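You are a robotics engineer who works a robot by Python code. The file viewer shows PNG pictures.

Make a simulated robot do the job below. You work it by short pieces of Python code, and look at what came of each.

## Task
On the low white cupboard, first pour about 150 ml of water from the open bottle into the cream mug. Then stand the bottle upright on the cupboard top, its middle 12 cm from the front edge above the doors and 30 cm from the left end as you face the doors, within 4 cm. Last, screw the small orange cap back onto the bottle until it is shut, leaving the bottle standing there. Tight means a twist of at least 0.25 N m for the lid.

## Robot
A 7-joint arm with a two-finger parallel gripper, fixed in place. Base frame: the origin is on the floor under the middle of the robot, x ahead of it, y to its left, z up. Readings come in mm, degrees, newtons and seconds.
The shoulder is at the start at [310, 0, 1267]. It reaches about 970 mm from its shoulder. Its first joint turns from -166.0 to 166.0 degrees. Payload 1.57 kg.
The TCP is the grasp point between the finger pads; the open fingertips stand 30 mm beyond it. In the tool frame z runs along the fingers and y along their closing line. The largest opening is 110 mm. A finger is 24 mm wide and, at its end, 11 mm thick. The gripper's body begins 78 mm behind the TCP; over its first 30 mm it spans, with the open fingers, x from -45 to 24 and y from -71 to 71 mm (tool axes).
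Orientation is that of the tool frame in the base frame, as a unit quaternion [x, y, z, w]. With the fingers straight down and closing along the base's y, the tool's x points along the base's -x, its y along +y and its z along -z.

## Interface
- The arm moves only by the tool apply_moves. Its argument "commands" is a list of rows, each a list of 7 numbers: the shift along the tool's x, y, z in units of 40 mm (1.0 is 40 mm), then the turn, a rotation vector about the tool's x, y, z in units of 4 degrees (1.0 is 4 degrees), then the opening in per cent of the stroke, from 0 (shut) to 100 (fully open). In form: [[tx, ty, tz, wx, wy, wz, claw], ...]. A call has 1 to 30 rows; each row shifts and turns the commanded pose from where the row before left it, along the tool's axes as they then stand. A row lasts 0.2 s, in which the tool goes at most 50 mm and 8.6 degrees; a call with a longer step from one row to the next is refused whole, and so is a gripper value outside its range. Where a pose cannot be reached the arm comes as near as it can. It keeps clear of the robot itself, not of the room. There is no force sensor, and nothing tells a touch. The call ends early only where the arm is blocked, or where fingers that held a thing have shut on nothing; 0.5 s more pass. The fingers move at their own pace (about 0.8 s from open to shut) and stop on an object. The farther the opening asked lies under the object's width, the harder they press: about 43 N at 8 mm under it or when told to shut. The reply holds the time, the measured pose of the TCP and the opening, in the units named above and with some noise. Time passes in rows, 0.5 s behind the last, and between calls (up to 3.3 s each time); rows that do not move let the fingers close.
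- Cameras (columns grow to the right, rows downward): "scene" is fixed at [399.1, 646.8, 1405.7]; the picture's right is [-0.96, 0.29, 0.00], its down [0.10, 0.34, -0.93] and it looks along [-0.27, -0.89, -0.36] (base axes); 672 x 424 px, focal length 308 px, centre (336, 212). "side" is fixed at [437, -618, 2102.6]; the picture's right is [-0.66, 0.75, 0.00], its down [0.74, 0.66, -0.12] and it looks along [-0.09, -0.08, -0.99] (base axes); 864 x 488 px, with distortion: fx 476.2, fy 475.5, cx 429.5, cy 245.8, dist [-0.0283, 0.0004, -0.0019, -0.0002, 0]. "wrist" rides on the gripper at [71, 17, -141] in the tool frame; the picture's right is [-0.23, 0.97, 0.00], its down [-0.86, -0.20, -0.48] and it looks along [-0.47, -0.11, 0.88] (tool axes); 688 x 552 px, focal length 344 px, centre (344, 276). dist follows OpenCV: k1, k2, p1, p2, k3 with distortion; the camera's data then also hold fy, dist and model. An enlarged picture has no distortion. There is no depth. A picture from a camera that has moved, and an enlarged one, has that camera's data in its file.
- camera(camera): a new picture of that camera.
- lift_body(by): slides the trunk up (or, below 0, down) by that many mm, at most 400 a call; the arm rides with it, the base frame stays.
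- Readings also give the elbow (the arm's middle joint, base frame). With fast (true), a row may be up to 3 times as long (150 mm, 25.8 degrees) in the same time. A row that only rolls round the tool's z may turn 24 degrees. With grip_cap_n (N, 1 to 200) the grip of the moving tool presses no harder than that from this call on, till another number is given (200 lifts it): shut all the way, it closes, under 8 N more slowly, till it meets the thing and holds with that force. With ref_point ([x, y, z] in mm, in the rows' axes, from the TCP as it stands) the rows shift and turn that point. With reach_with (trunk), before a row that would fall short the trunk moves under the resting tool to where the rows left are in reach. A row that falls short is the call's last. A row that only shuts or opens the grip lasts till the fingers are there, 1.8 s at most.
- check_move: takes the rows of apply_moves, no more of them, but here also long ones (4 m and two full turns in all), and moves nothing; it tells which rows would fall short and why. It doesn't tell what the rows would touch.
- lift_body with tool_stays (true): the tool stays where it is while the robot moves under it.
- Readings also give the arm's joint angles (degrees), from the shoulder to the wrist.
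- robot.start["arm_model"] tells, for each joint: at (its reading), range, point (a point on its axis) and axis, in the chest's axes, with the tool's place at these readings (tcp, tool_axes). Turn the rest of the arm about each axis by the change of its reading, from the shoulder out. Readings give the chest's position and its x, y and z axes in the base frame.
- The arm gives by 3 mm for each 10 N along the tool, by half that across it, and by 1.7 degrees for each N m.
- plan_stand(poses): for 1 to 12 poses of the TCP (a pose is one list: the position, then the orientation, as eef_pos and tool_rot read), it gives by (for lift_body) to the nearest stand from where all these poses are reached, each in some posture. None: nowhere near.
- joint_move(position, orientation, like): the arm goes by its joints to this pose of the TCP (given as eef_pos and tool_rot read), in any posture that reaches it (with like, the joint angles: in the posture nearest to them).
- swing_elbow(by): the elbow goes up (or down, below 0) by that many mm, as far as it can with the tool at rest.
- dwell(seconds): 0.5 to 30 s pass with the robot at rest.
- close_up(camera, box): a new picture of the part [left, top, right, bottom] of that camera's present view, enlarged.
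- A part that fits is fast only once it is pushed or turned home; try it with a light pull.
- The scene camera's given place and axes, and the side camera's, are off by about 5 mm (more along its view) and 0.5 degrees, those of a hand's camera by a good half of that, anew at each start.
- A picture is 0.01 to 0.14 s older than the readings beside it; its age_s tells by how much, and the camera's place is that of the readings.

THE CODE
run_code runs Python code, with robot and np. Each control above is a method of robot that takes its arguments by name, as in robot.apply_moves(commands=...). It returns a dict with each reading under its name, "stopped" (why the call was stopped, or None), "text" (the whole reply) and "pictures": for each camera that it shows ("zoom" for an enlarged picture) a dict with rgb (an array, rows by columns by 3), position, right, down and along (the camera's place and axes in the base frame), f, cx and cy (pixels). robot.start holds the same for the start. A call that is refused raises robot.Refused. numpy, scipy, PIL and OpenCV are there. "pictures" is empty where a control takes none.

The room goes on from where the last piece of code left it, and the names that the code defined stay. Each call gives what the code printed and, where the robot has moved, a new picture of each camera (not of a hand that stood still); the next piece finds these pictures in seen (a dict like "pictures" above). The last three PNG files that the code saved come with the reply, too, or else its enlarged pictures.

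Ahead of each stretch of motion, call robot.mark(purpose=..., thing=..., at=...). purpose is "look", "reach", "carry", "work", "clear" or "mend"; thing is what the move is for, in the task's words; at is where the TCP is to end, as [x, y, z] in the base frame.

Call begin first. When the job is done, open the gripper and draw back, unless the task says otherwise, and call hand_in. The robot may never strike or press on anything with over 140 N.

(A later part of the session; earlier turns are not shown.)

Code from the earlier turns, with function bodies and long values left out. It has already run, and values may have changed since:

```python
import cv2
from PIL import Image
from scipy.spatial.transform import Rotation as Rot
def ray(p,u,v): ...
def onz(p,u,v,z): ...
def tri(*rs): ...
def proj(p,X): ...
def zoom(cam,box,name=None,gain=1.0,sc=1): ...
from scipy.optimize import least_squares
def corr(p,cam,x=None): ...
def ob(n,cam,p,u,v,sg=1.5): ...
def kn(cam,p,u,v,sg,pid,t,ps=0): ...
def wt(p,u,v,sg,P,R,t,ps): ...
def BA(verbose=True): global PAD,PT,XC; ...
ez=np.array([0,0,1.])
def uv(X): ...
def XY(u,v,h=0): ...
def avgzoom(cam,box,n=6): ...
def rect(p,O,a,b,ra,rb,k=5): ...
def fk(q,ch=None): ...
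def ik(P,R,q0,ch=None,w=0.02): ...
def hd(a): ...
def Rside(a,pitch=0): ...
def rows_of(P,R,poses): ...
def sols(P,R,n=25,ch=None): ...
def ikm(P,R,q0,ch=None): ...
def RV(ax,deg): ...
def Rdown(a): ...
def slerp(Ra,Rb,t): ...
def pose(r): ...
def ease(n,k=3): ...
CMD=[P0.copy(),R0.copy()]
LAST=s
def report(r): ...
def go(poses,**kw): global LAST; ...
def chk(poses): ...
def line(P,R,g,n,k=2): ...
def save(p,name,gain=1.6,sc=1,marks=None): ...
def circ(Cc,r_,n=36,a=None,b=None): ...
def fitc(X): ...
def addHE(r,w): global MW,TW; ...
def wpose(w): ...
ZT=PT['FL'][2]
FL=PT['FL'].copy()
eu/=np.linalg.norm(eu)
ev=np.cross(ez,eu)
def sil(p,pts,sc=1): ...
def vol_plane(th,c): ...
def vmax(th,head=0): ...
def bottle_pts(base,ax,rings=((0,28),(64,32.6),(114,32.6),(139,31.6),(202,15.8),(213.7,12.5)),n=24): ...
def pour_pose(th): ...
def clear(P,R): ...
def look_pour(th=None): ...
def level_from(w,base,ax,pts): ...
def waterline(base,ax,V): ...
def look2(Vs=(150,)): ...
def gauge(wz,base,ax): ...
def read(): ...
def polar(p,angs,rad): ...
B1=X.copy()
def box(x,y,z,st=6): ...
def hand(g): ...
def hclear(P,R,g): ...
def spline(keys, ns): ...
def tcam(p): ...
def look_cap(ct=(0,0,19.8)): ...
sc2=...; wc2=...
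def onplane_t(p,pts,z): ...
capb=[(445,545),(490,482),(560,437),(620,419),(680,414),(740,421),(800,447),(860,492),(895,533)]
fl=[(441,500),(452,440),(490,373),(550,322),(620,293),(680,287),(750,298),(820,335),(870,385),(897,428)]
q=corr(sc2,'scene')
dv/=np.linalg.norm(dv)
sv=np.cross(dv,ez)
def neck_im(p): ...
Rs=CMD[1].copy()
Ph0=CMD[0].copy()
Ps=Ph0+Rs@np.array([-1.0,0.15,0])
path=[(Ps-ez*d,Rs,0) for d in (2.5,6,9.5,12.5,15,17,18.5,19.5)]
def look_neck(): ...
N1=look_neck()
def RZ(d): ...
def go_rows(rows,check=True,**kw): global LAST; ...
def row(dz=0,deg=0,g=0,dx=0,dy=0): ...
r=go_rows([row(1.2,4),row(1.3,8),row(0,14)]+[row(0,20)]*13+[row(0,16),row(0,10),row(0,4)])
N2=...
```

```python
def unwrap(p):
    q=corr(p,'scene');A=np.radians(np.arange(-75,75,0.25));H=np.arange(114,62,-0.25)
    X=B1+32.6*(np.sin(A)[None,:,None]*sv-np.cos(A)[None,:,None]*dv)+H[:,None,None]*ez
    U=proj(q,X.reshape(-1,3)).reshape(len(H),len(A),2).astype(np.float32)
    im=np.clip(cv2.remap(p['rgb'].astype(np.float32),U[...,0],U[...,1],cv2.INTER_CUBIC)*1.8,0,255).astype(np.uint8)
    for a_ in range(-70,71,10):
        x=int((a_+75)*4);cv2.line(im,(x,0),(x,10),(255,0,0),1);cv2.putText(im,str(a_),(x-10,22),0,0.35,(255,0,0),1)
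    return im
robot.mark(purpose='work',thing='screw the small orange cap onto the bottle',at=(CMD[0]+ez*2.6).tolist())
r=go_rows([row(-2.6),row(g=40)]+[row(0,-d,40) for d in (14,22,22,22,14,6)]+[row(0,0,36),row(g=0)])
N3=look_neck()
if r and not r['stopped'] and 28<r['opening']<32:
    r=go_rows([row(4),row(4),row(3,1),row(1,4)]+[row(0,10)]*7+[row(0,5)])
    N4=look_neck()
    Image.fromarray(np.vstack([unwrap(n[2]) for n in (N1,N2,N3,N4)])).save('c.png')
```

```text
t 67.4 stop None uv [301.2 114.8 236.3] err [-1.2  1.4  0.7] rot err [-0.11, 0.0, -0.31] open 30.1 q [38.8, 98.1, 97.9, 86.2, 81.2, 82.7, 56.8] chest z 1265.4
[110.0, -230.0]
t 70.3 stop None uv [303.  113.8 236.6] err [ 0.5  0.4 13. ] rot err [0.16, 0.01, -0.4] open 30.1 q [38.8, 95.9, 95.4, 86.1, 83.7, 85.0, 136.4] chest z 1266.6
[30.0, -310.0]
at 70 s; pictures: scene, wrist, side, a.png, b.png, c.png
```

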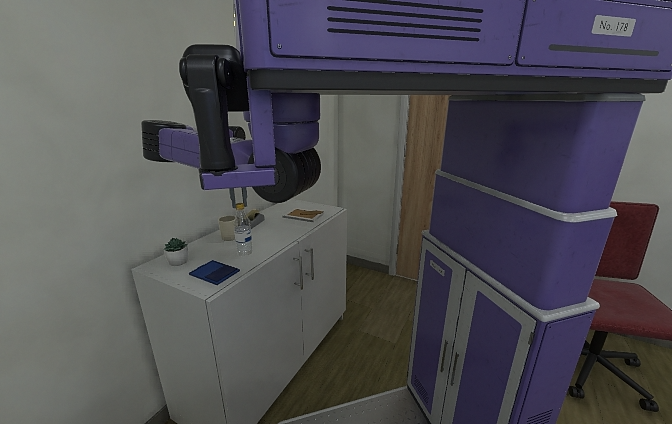

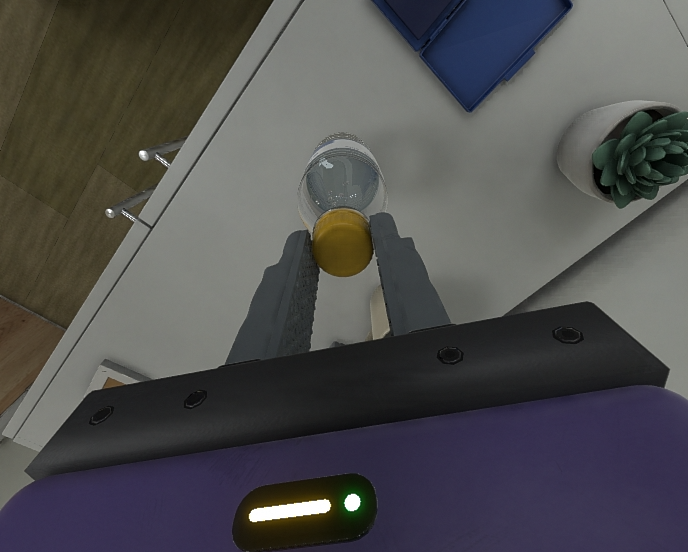

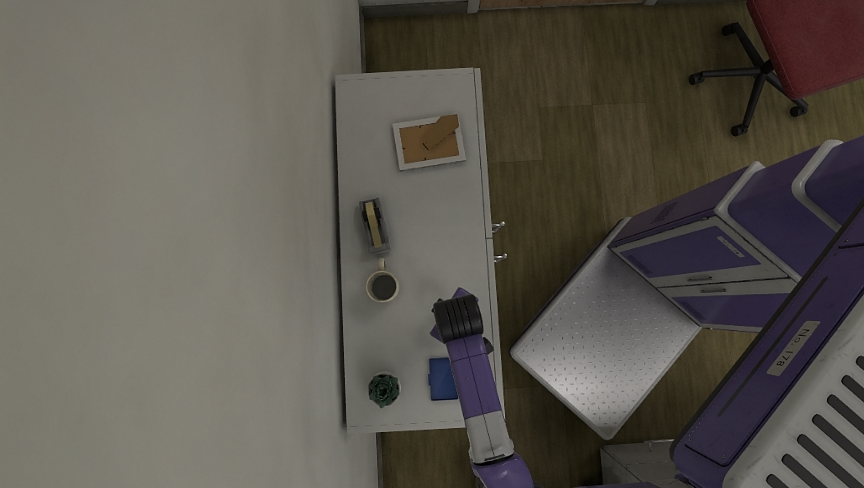

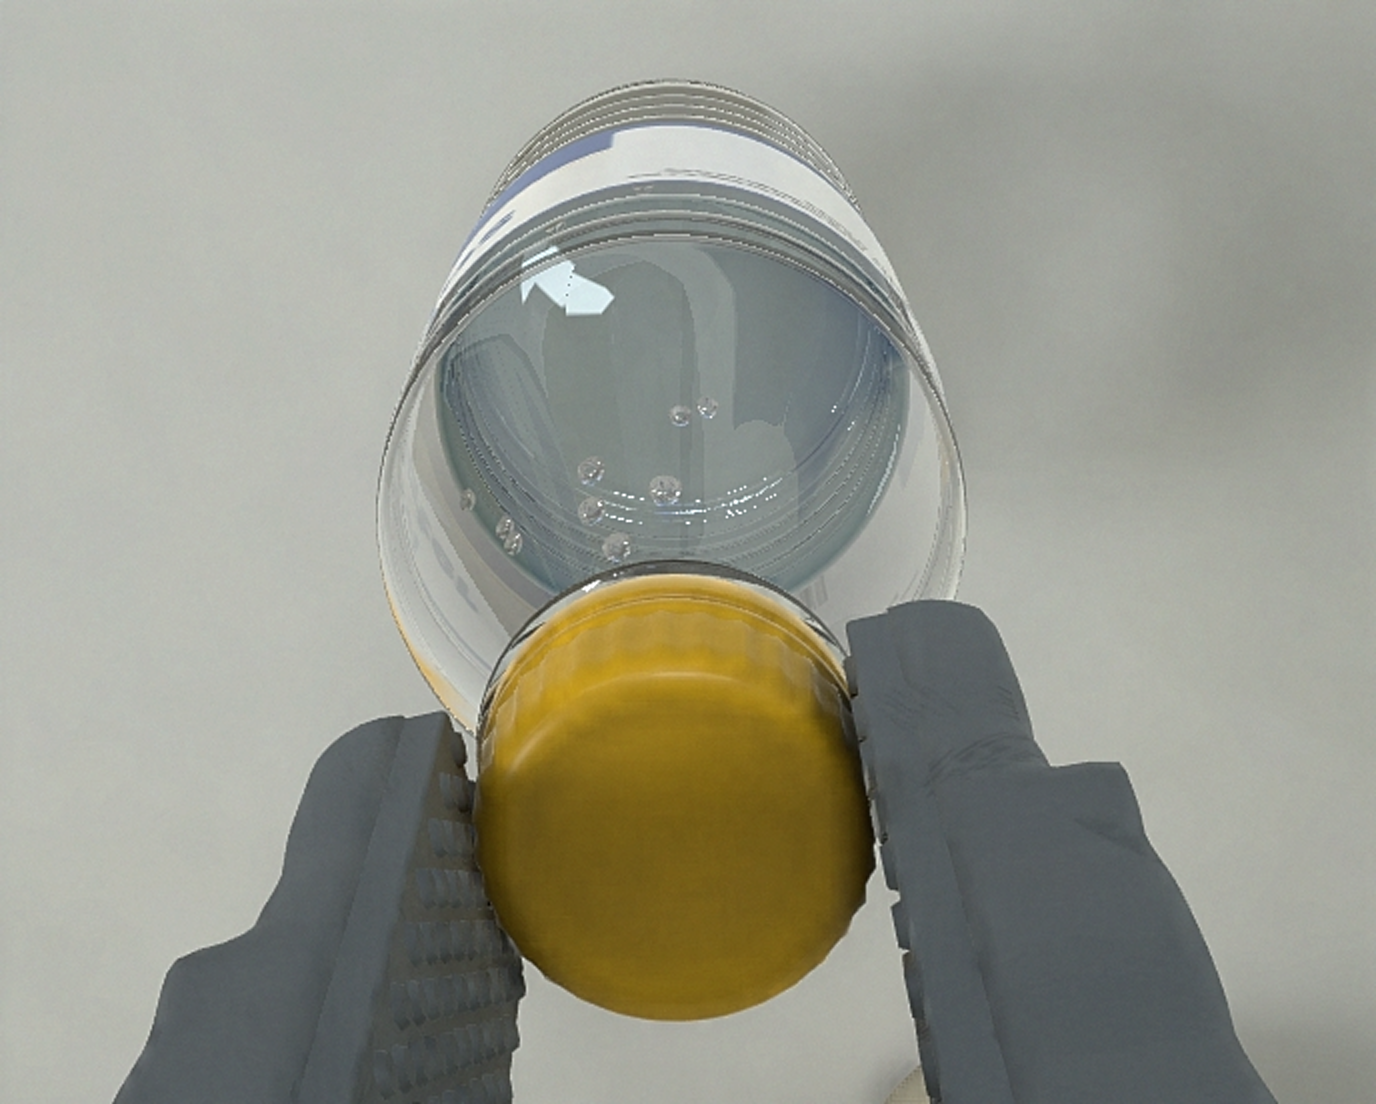

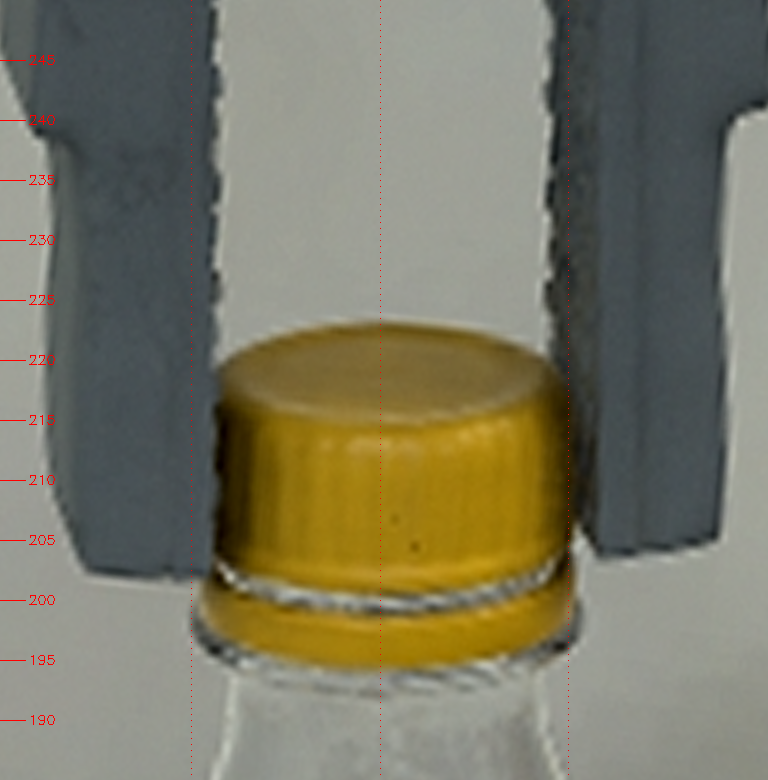

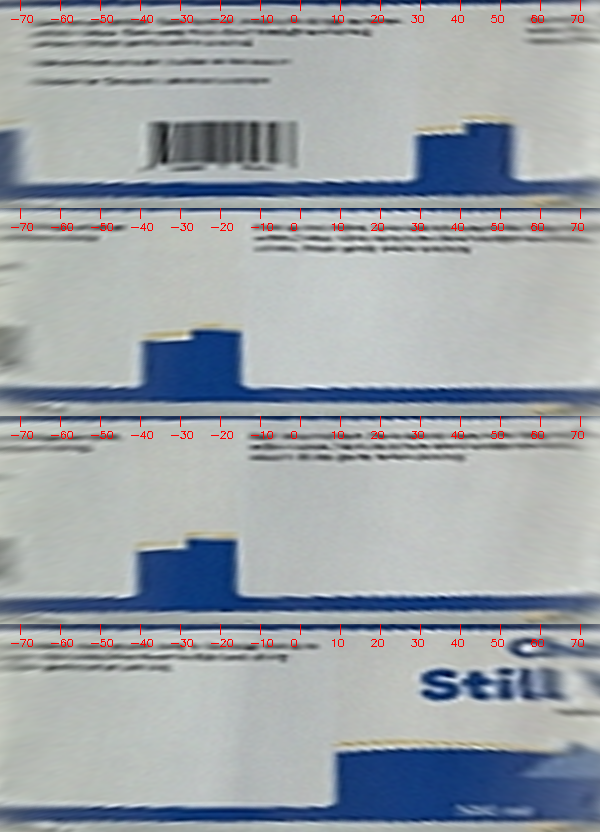

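```python
F4=robot.camera(camera='wrist')['pictures']['wrist'];Z4=avgzoom('wrist',[255,120,435,290],1)
robot.mark(purpose='work',thing='screw the small orange cap onto the bottle',at=(CMD[0]+ez*12).tolist())
r=go_rows([row(3),row(3),row(1.5,1)]+[row(0,3)]*8+[row(0,1)])
if r:
    F5=robot.camera(camera='wrist')['pictures']['wrist']
    N5=look_neck()
    Image.fromarray(np.vstack([unwrap(n[2]) for n in (N3,N4,N5)])).save('c.png')
```

```text
t 73.0 stop None uv [304.6 114.3 235.5] err [ 2.1  0.9 19.4] rot err [-0.02, -0.16, -0.58] open 30.1 q [38.9, 95.3, 94.9, 85.9, 84.3, 85.4, 162.0] chest z 1266.6
[10.0, -340.0]
at 73 s; pictures: scene, wrist, side, a.png, b.png, c.png
```

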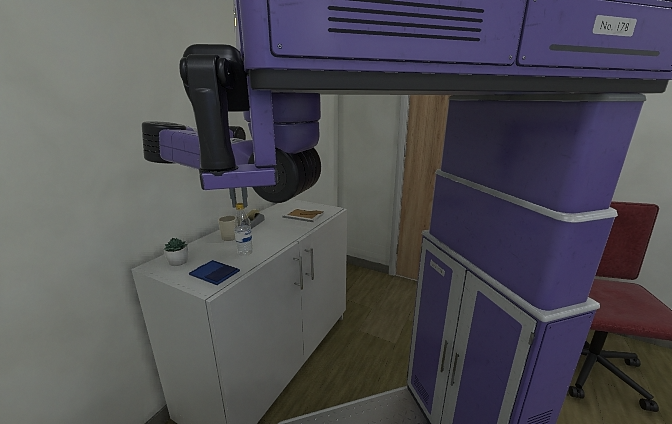

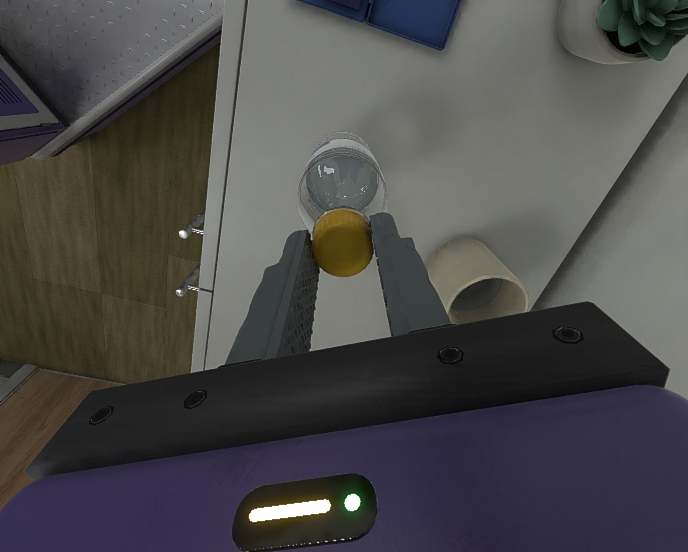

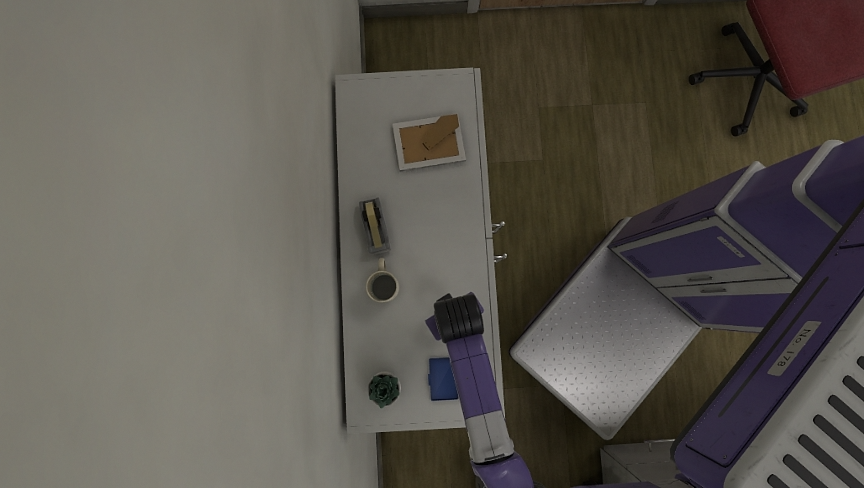

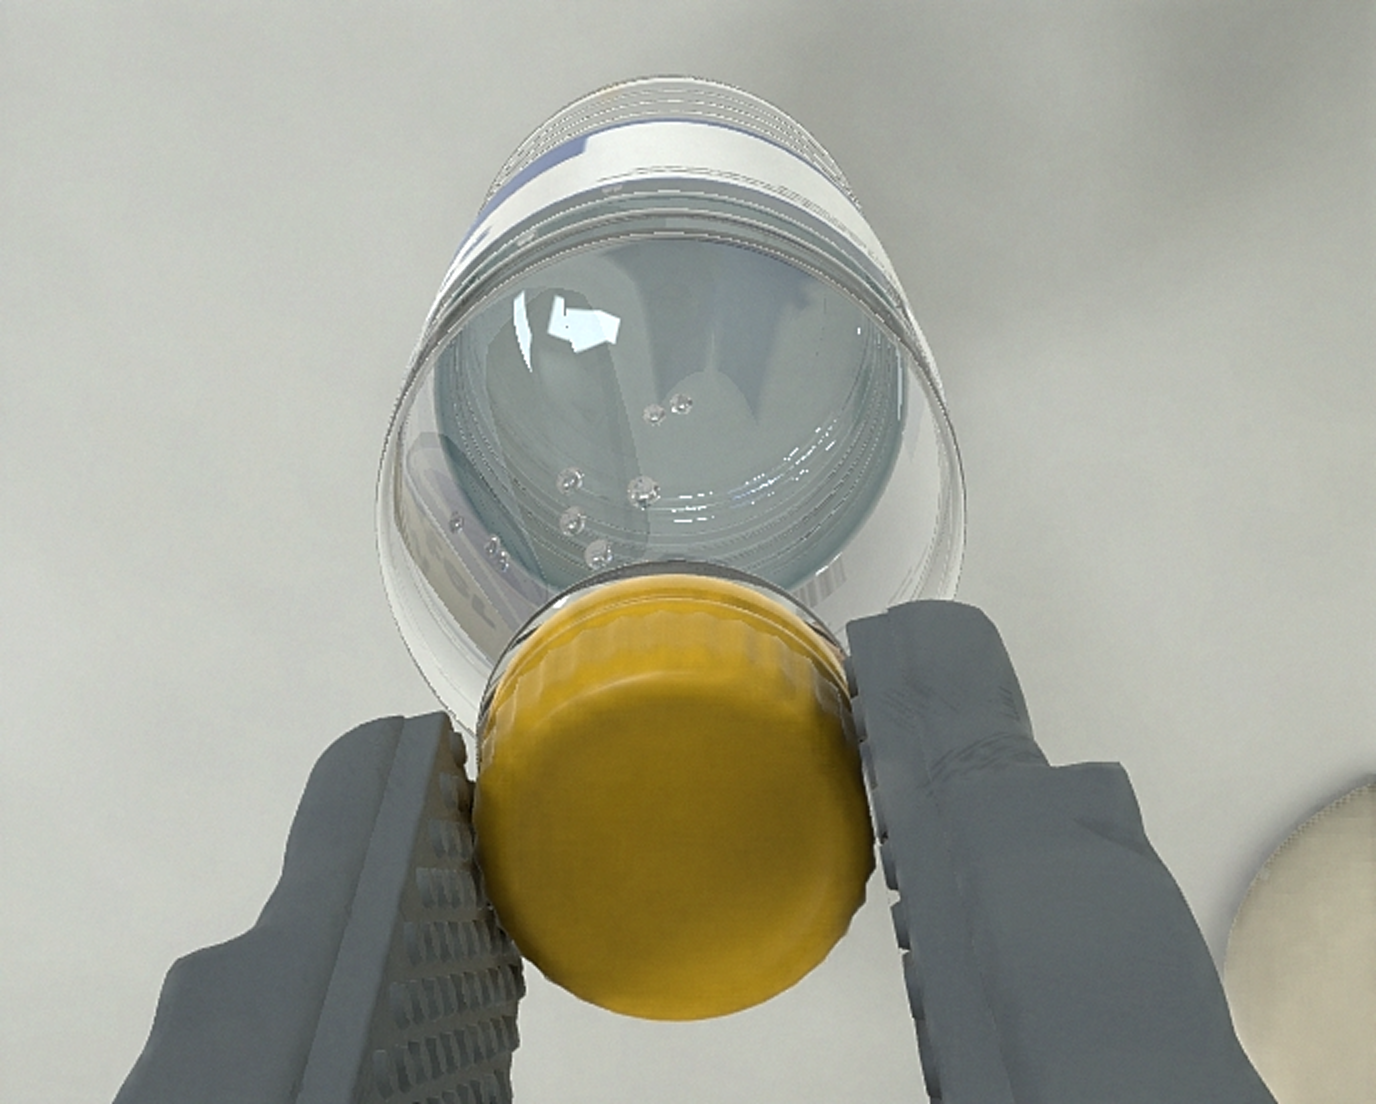

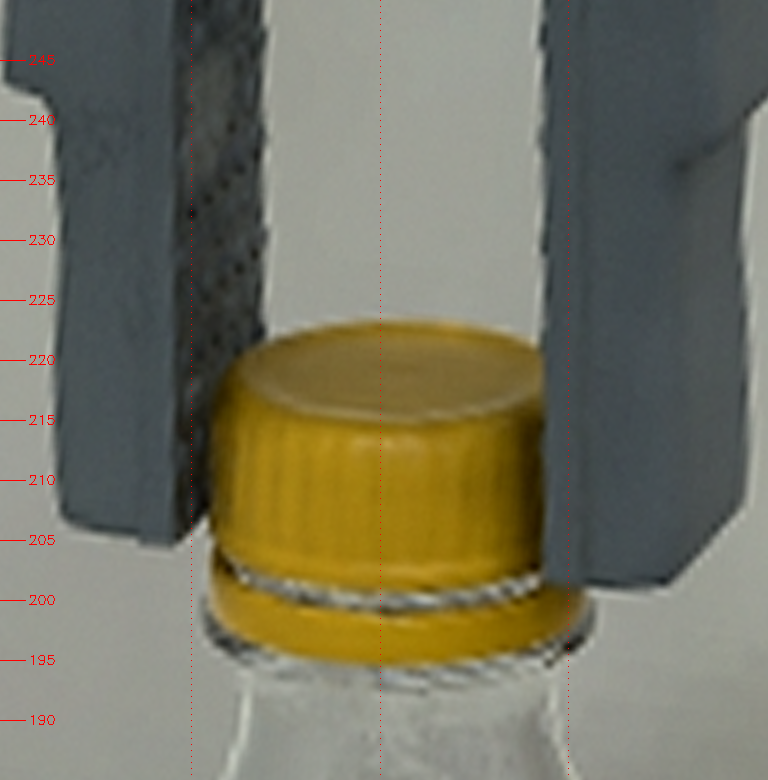

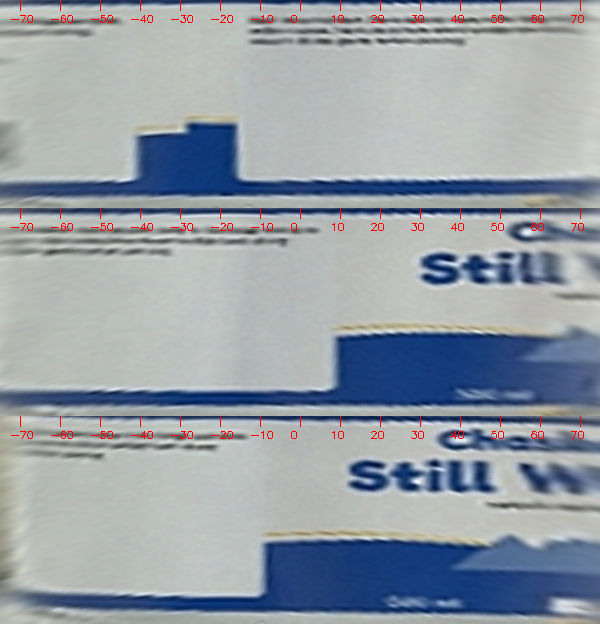

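```python
def ring_im(p,rad,z0,z1,c=(0,-0.4)):
    q=tcam(p);A=np.radians(np.arange(-40,65,0.125));H=np.linspace(z1,z0,80)
    X=np.stack(np.broadcast_arrays(c[0]+rad*np.cos(A)[None],c[1]+rad*np.sin(A)[None],H[:,None]),-1)
    U=proj(q,X.reshape(-1,3)).reshape(80,len(A),2).astype(np.float32)
    g=cv2.remap(p['rgb'].astype(np.float32).mean(2),U[...,0],U[...,1],cv2.INTER_CUBIC)
    g=g-cv2.GaussianBlur(g,(0,0),sigmaX=60,sigmaY=0.1) if rad<20 else g-g.mean()
    return np.clip(128+g/g.std()*50,0,255).astype(np.uint8)
Image.fromarray(np.vstack([ring_im(n[0],15.7,23,32) for n in (N3,N4,N5)]+[ring_im(n[0],32.6,125,175) for n in (N3,N4,N5)])).save('a.png')
F5b=robot.camera(camera='wrist')['pictures']['wrist']
robot.mark(purpose='clear',thing='small orange cap',at=(CMD[0]+ez*19).tolist())
r=go_rows([row(-4),row(-6),row(-6),row(-3)],check=False)
F6=robot.camera(camera='wrist')['pictures']['wrist']
def yaw(Fa,Fb):
    ga,gb=[cv2.cvtColor(F['rgb'],cv2.COLOR_RGB2GRAY) for F in (Fa,Fb)]
    def top(g,F):
        q=tcam(F);x,y=np.meshgrid(np.arange(-200,260,1.),np.arange(-260,260,1.));U=proj(q,np.c_[x.ravel(),y.ravel(),np.full(x.size,237.)]).reshape(*x.shape,2).astype(np.float32)
        return cv2.remap(g,U[...,0],U[...,1],cv2.INTER_CUBIC)
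    m=np.zeros_like(ga);cv2.fillPoly(m,[np.array([(222,4),(680,4),(680,70),(530,300),(440,300),(400,120),(290,120),(270,250),(215,360),(192,360)])],255)
    A,B,M=top(ga,Fa),top(gb,Fb),top(m,Fa);Wm=np.eye(2,3,dtype=np.float32)
    cc,Wm=cv2.findTransformECC(A,B,Wm,cv2.MOTION_AFFINE,(3,200,1e-7),(M>250).astype(np.uint8),3)
    return round(float(np.degrees(np.arctan2(Wm[1,0]-Wm[0,1],Wm[0,0]+Wm[1,1]))),3),round(cc,4)
print(yaw(F5,F5b),yaw(F5b,F6),yaw(F5,F6))
```

```text
t 74.0 stop None uv [301.7 114.1 236. ] err [-0.8  0.7  0.9] rot err [0.0, 0.0, -0.07] open 30.1 q [38.4, 95.6, 94.8, 86.7, 84.2, 85.5, 162.3] chest z 1266.0
[10.0, -340.0]
(0.002, 0.9997) (-0.59, 0.993) (-0.589, 0.9932)
at 74 s; pictures: scene, wrist, side, a.png
```

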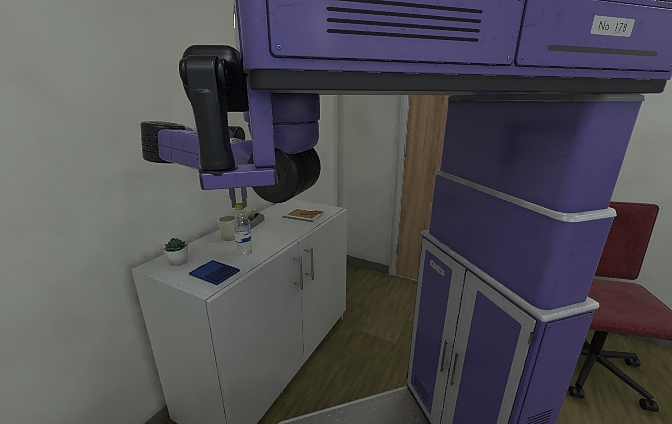

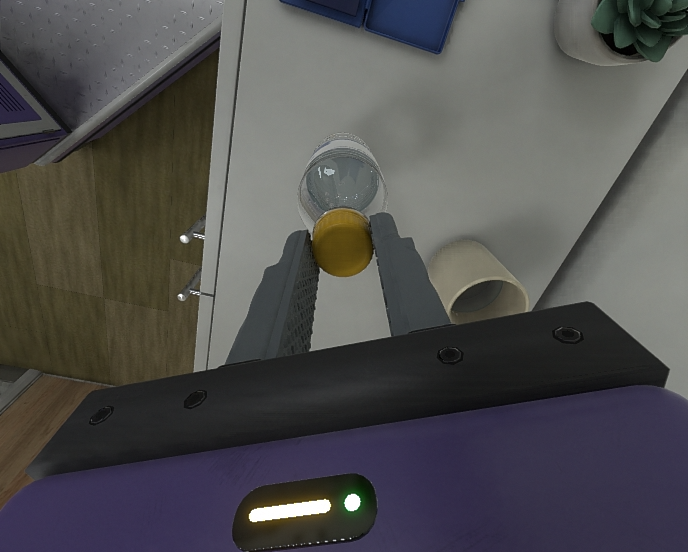

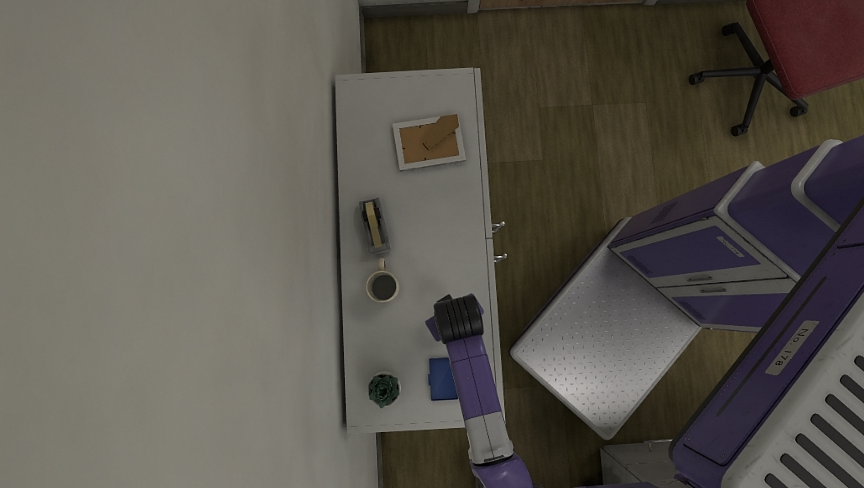

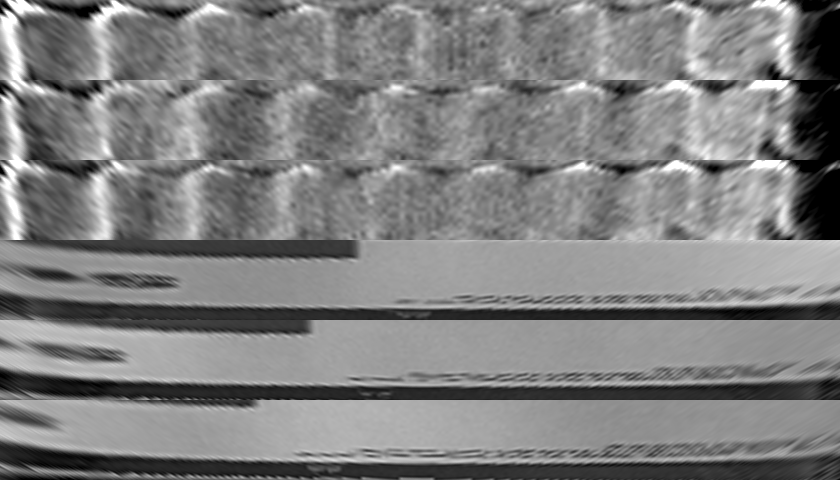

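```python
q=tcam(F5b)
ga,gb=[cv2.cvtColor(F['rgb'],cv2.COLOR_RGB2GRAY) for F in (F5b,F6)]
regs=[([(5,170),(60,160),(212,50),(203,205),(170,215),(165,345),(5,350)],237+ZT),([(25,5),(215,5),(212,35),(50,152),(75,125)],237+ZT-170),([(290,4),(470,4),(450,60),(360,35)],237-6),([(170,222),(195,222),(195,305),(168,305)],237+45),([(440,275),(535,270),(535,305),(440,318)],237-90),([(595,5),(682,5),(682,68),(600,60)],237-80)]
Xs=[];Us=[];lab=[]
for i,(poly,z) in enumerate(regs):
    m=np.zeros_like(ga);cv2.fillPoly(m,[np.array(poly)],255)
    p0=cv2.goodFeaturesToTrack(ga,15,0.15,8,mask=m);p1,st,_=cv2.calcOpticalFlowPyrLK(ga,np.clip(gb*(ga.mean()/gb.mean()),0,255).astype(np.uint8),p0,None,winSize=(15,15),maxLevel=2)
    for a_,b_,ok in zip(p0[:,0],p1[:,0],st[:,0]):
        if ok and np.linalg.norm(a_-b_)<12: Xs.append(onz(q,*a_,z));Us.append(b_);lab.append(i)
Xs=np.array(Xs);Us=np.array(Us)
so=least_squares(lambda x:(proj(q,(Xs-x[3:])@Rot.from_rotvec(np.radians(x[:3])).as_matrix())-Us).ravel(),np.zeros(6),loss='cauchy',f_scale=0.3)
print(len(Xs),np.bincount(lab),np.round(so.x,3).tolist(),np.median(np.abs(so.fun)))
# yaw between the 40 N and the 65 N state (26 degrees were commanded)
def top(F,deg,img=None):
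    g=cv2.cvtColor(F['rgb'],cv2.COLOR_RGB2GRAY) if img is None else img
    x,y=np.meshgrid(np.arange(-200,260,1.),np.arange(-260,260,1.));U=proj(tcam(F),np.c_[x.ravel(),y.ravel(),np.full(x.size,237.)]@RZ(deg).T).reshape(*x.shape,2).astype(np.float32)
    return cv2.remap(g,U[...,0],U[...,1],cv2.INTER_CUBIC)
print(LAST['chest axes'])
Image.fromarray(np.hstack([top(F4,26),top(F5b,0),top(F6,0)])).save('a.png')
def edge_angle(T):
    T=cv2.GaussianBlur(T.astype(np.float32),(0,0),0.7);Rt=CMD[1];o=Rt.T@(FL-CMD[0]);du=Rt.T@eu;dw=Rt.T@ev
    us=np.arange(215,400,2.);vs=np.arange(-9,7,0.1);X=o+us[:,None,None]*du+vs[None,:,None]*dw
    G=cv2.remap(T,(X[...,0]+200).astype(np.float32),(X[...,1]+260).astype(np.float32),cv2.INTER_CUBIC);v=vs[G.argmin(1)]
    c=np.polyfit(us,v,1);return round(np.degrees(c[0]),3),round(np.std(v-np.polyval(c,us)),2)
print([edge_angle(t) for t in (top(F4,26),top(F5b,0),top(F6,0))])
```

```text
55 [15 15  3  4  6 12] [-0.078, 0.335, 0.656, 2.225, 1.424, -0.278] 0.10814630543262638
[[1.0, 0.0, -0.0005], [0.0, 1.0, 0.0009], [0.0005, -0.0009, 1.0]]
[(np.float64(-0.581), np.float64(0.93)), (np.float64(-0.794), np.float64(0.07)), (np.float64(-0.193), np.float64(0.07))]
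at 74 s; pictures: a.png
```

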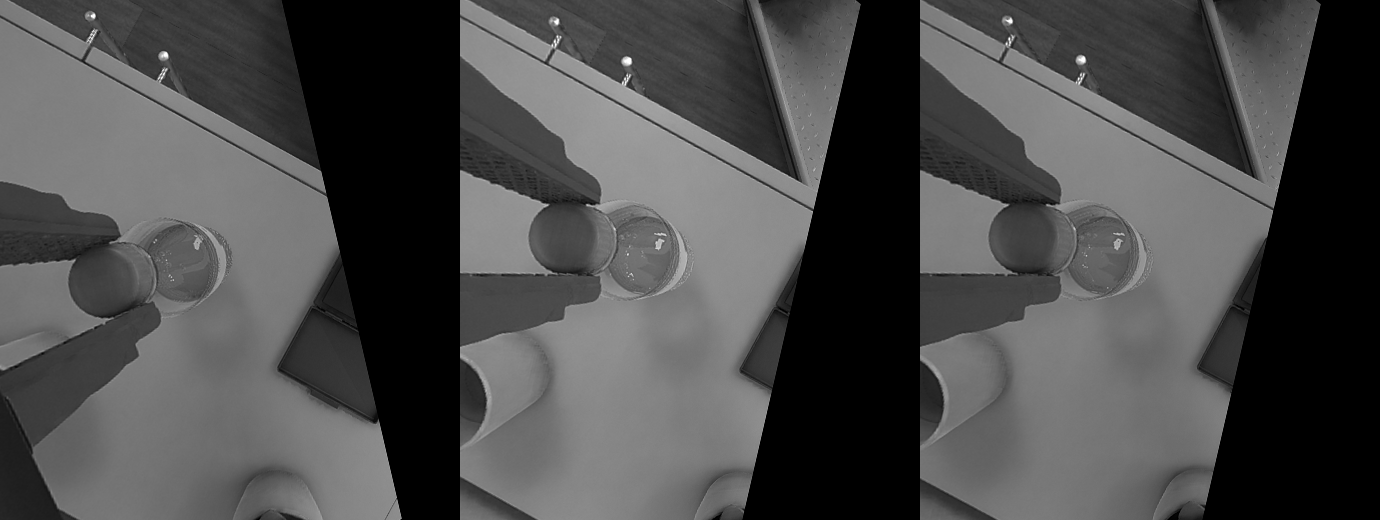

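```python
robot.mark(purpose='clear',thing='small orange cap',at=(CMD[0]+ez*100).tolist())
r=go_rows([row(g=55),row(-8,0,60),row(-18,0,70),row(-26,0,80),row(-26,0,90),row(-15,0,100),row(-7,0,100)])
c=avgzoom('scene',[215,183,271,218],3);Image.fromarray(neck_im(c)).save('a.png')
c2=avgzoom('scene',[150,190,340,300],1);save(c2,'b.png',1.7,2)
w=avgzoom('wrist',[270,110,420,240],1);save(w,'c.png',1.6,1,proj(corr(w,'wrist'),circ(XY(300,120,218),15,24)))
S1=robot.camera(camera='side')['pictures']['side']
```

```text
t 76.3 stop None uv [303.6 112.7 336. ] err [ 1.2 -0.7  0.9] rot err [0.09, 0.07, -0.07] open 110.1 q [38.9, 103.0, 88.5, 83.8, 77.2, 92.8, 163.7] chest z 1266.4
[10.0, -210.0]
at 76 s; pictures: scene, wrist, side, a.png, b.png, c.png
```

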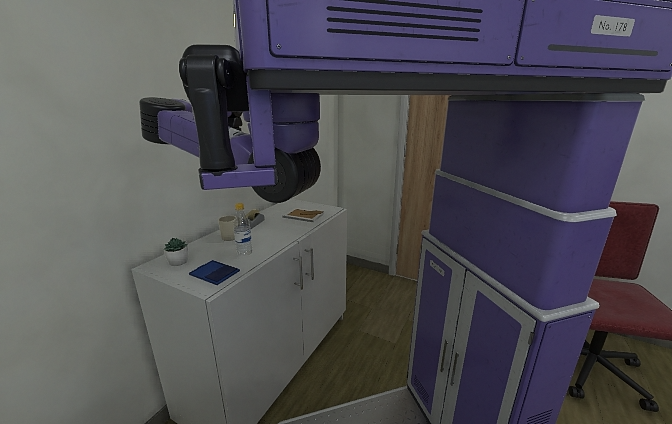

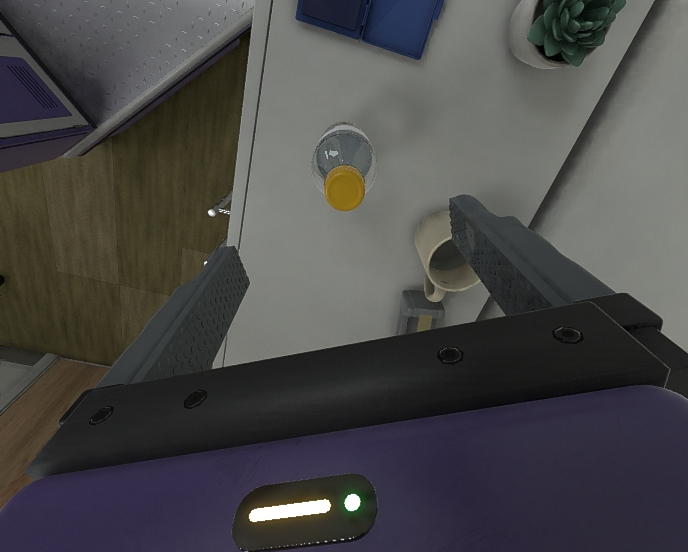

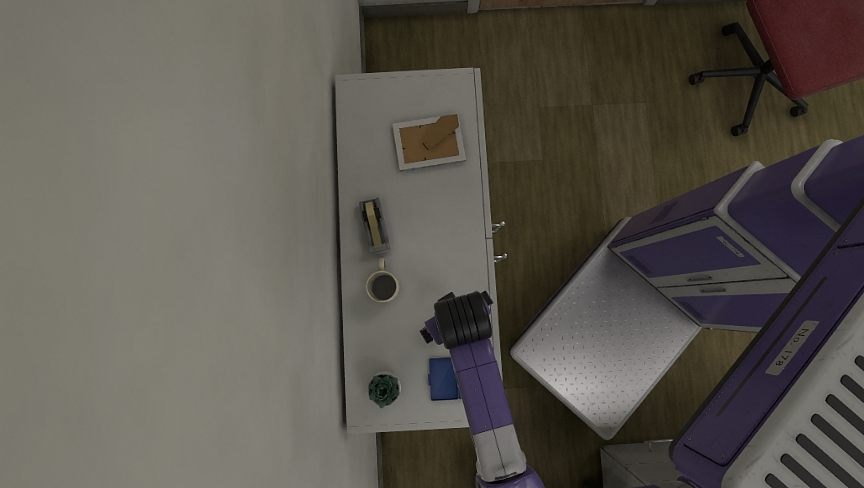

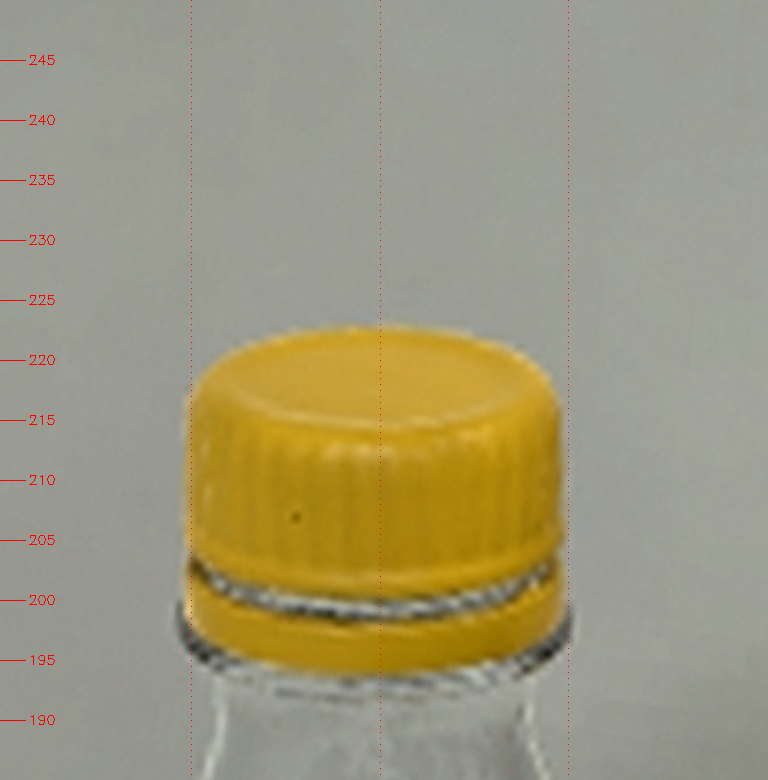

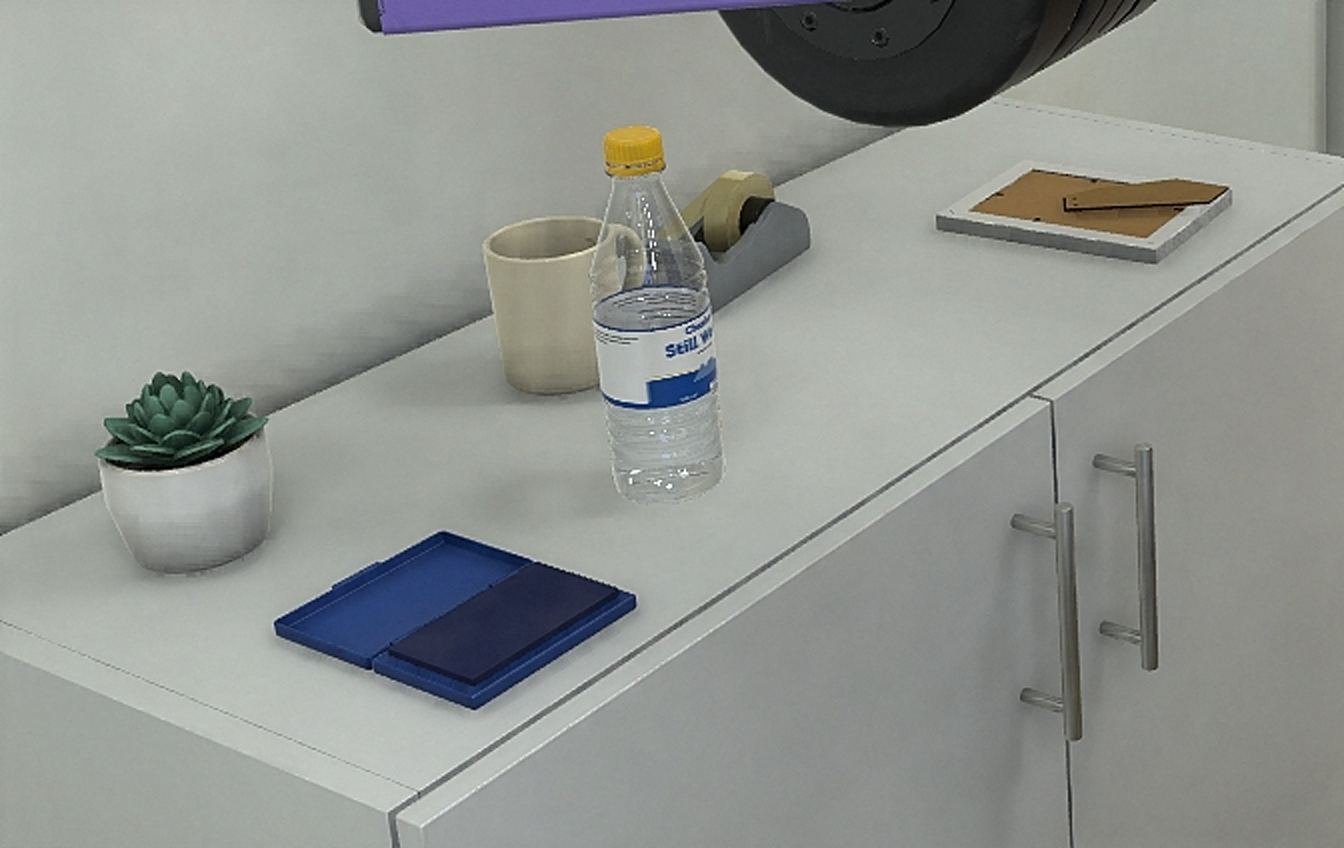

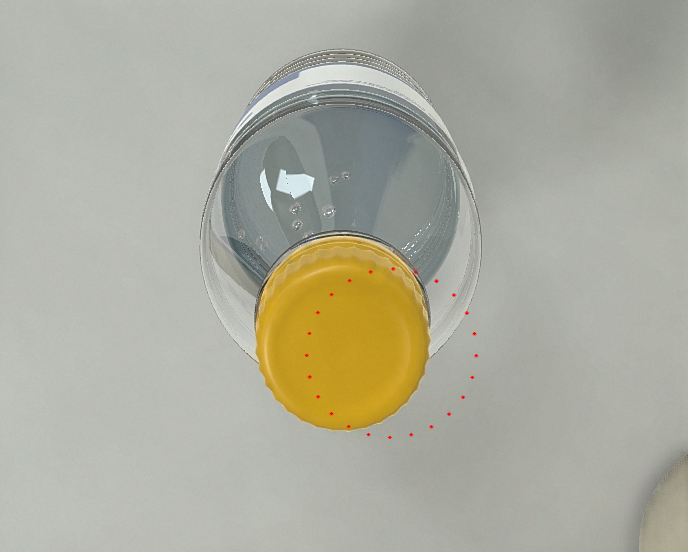

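Request:
hand_in()

```text
Handed in.
```

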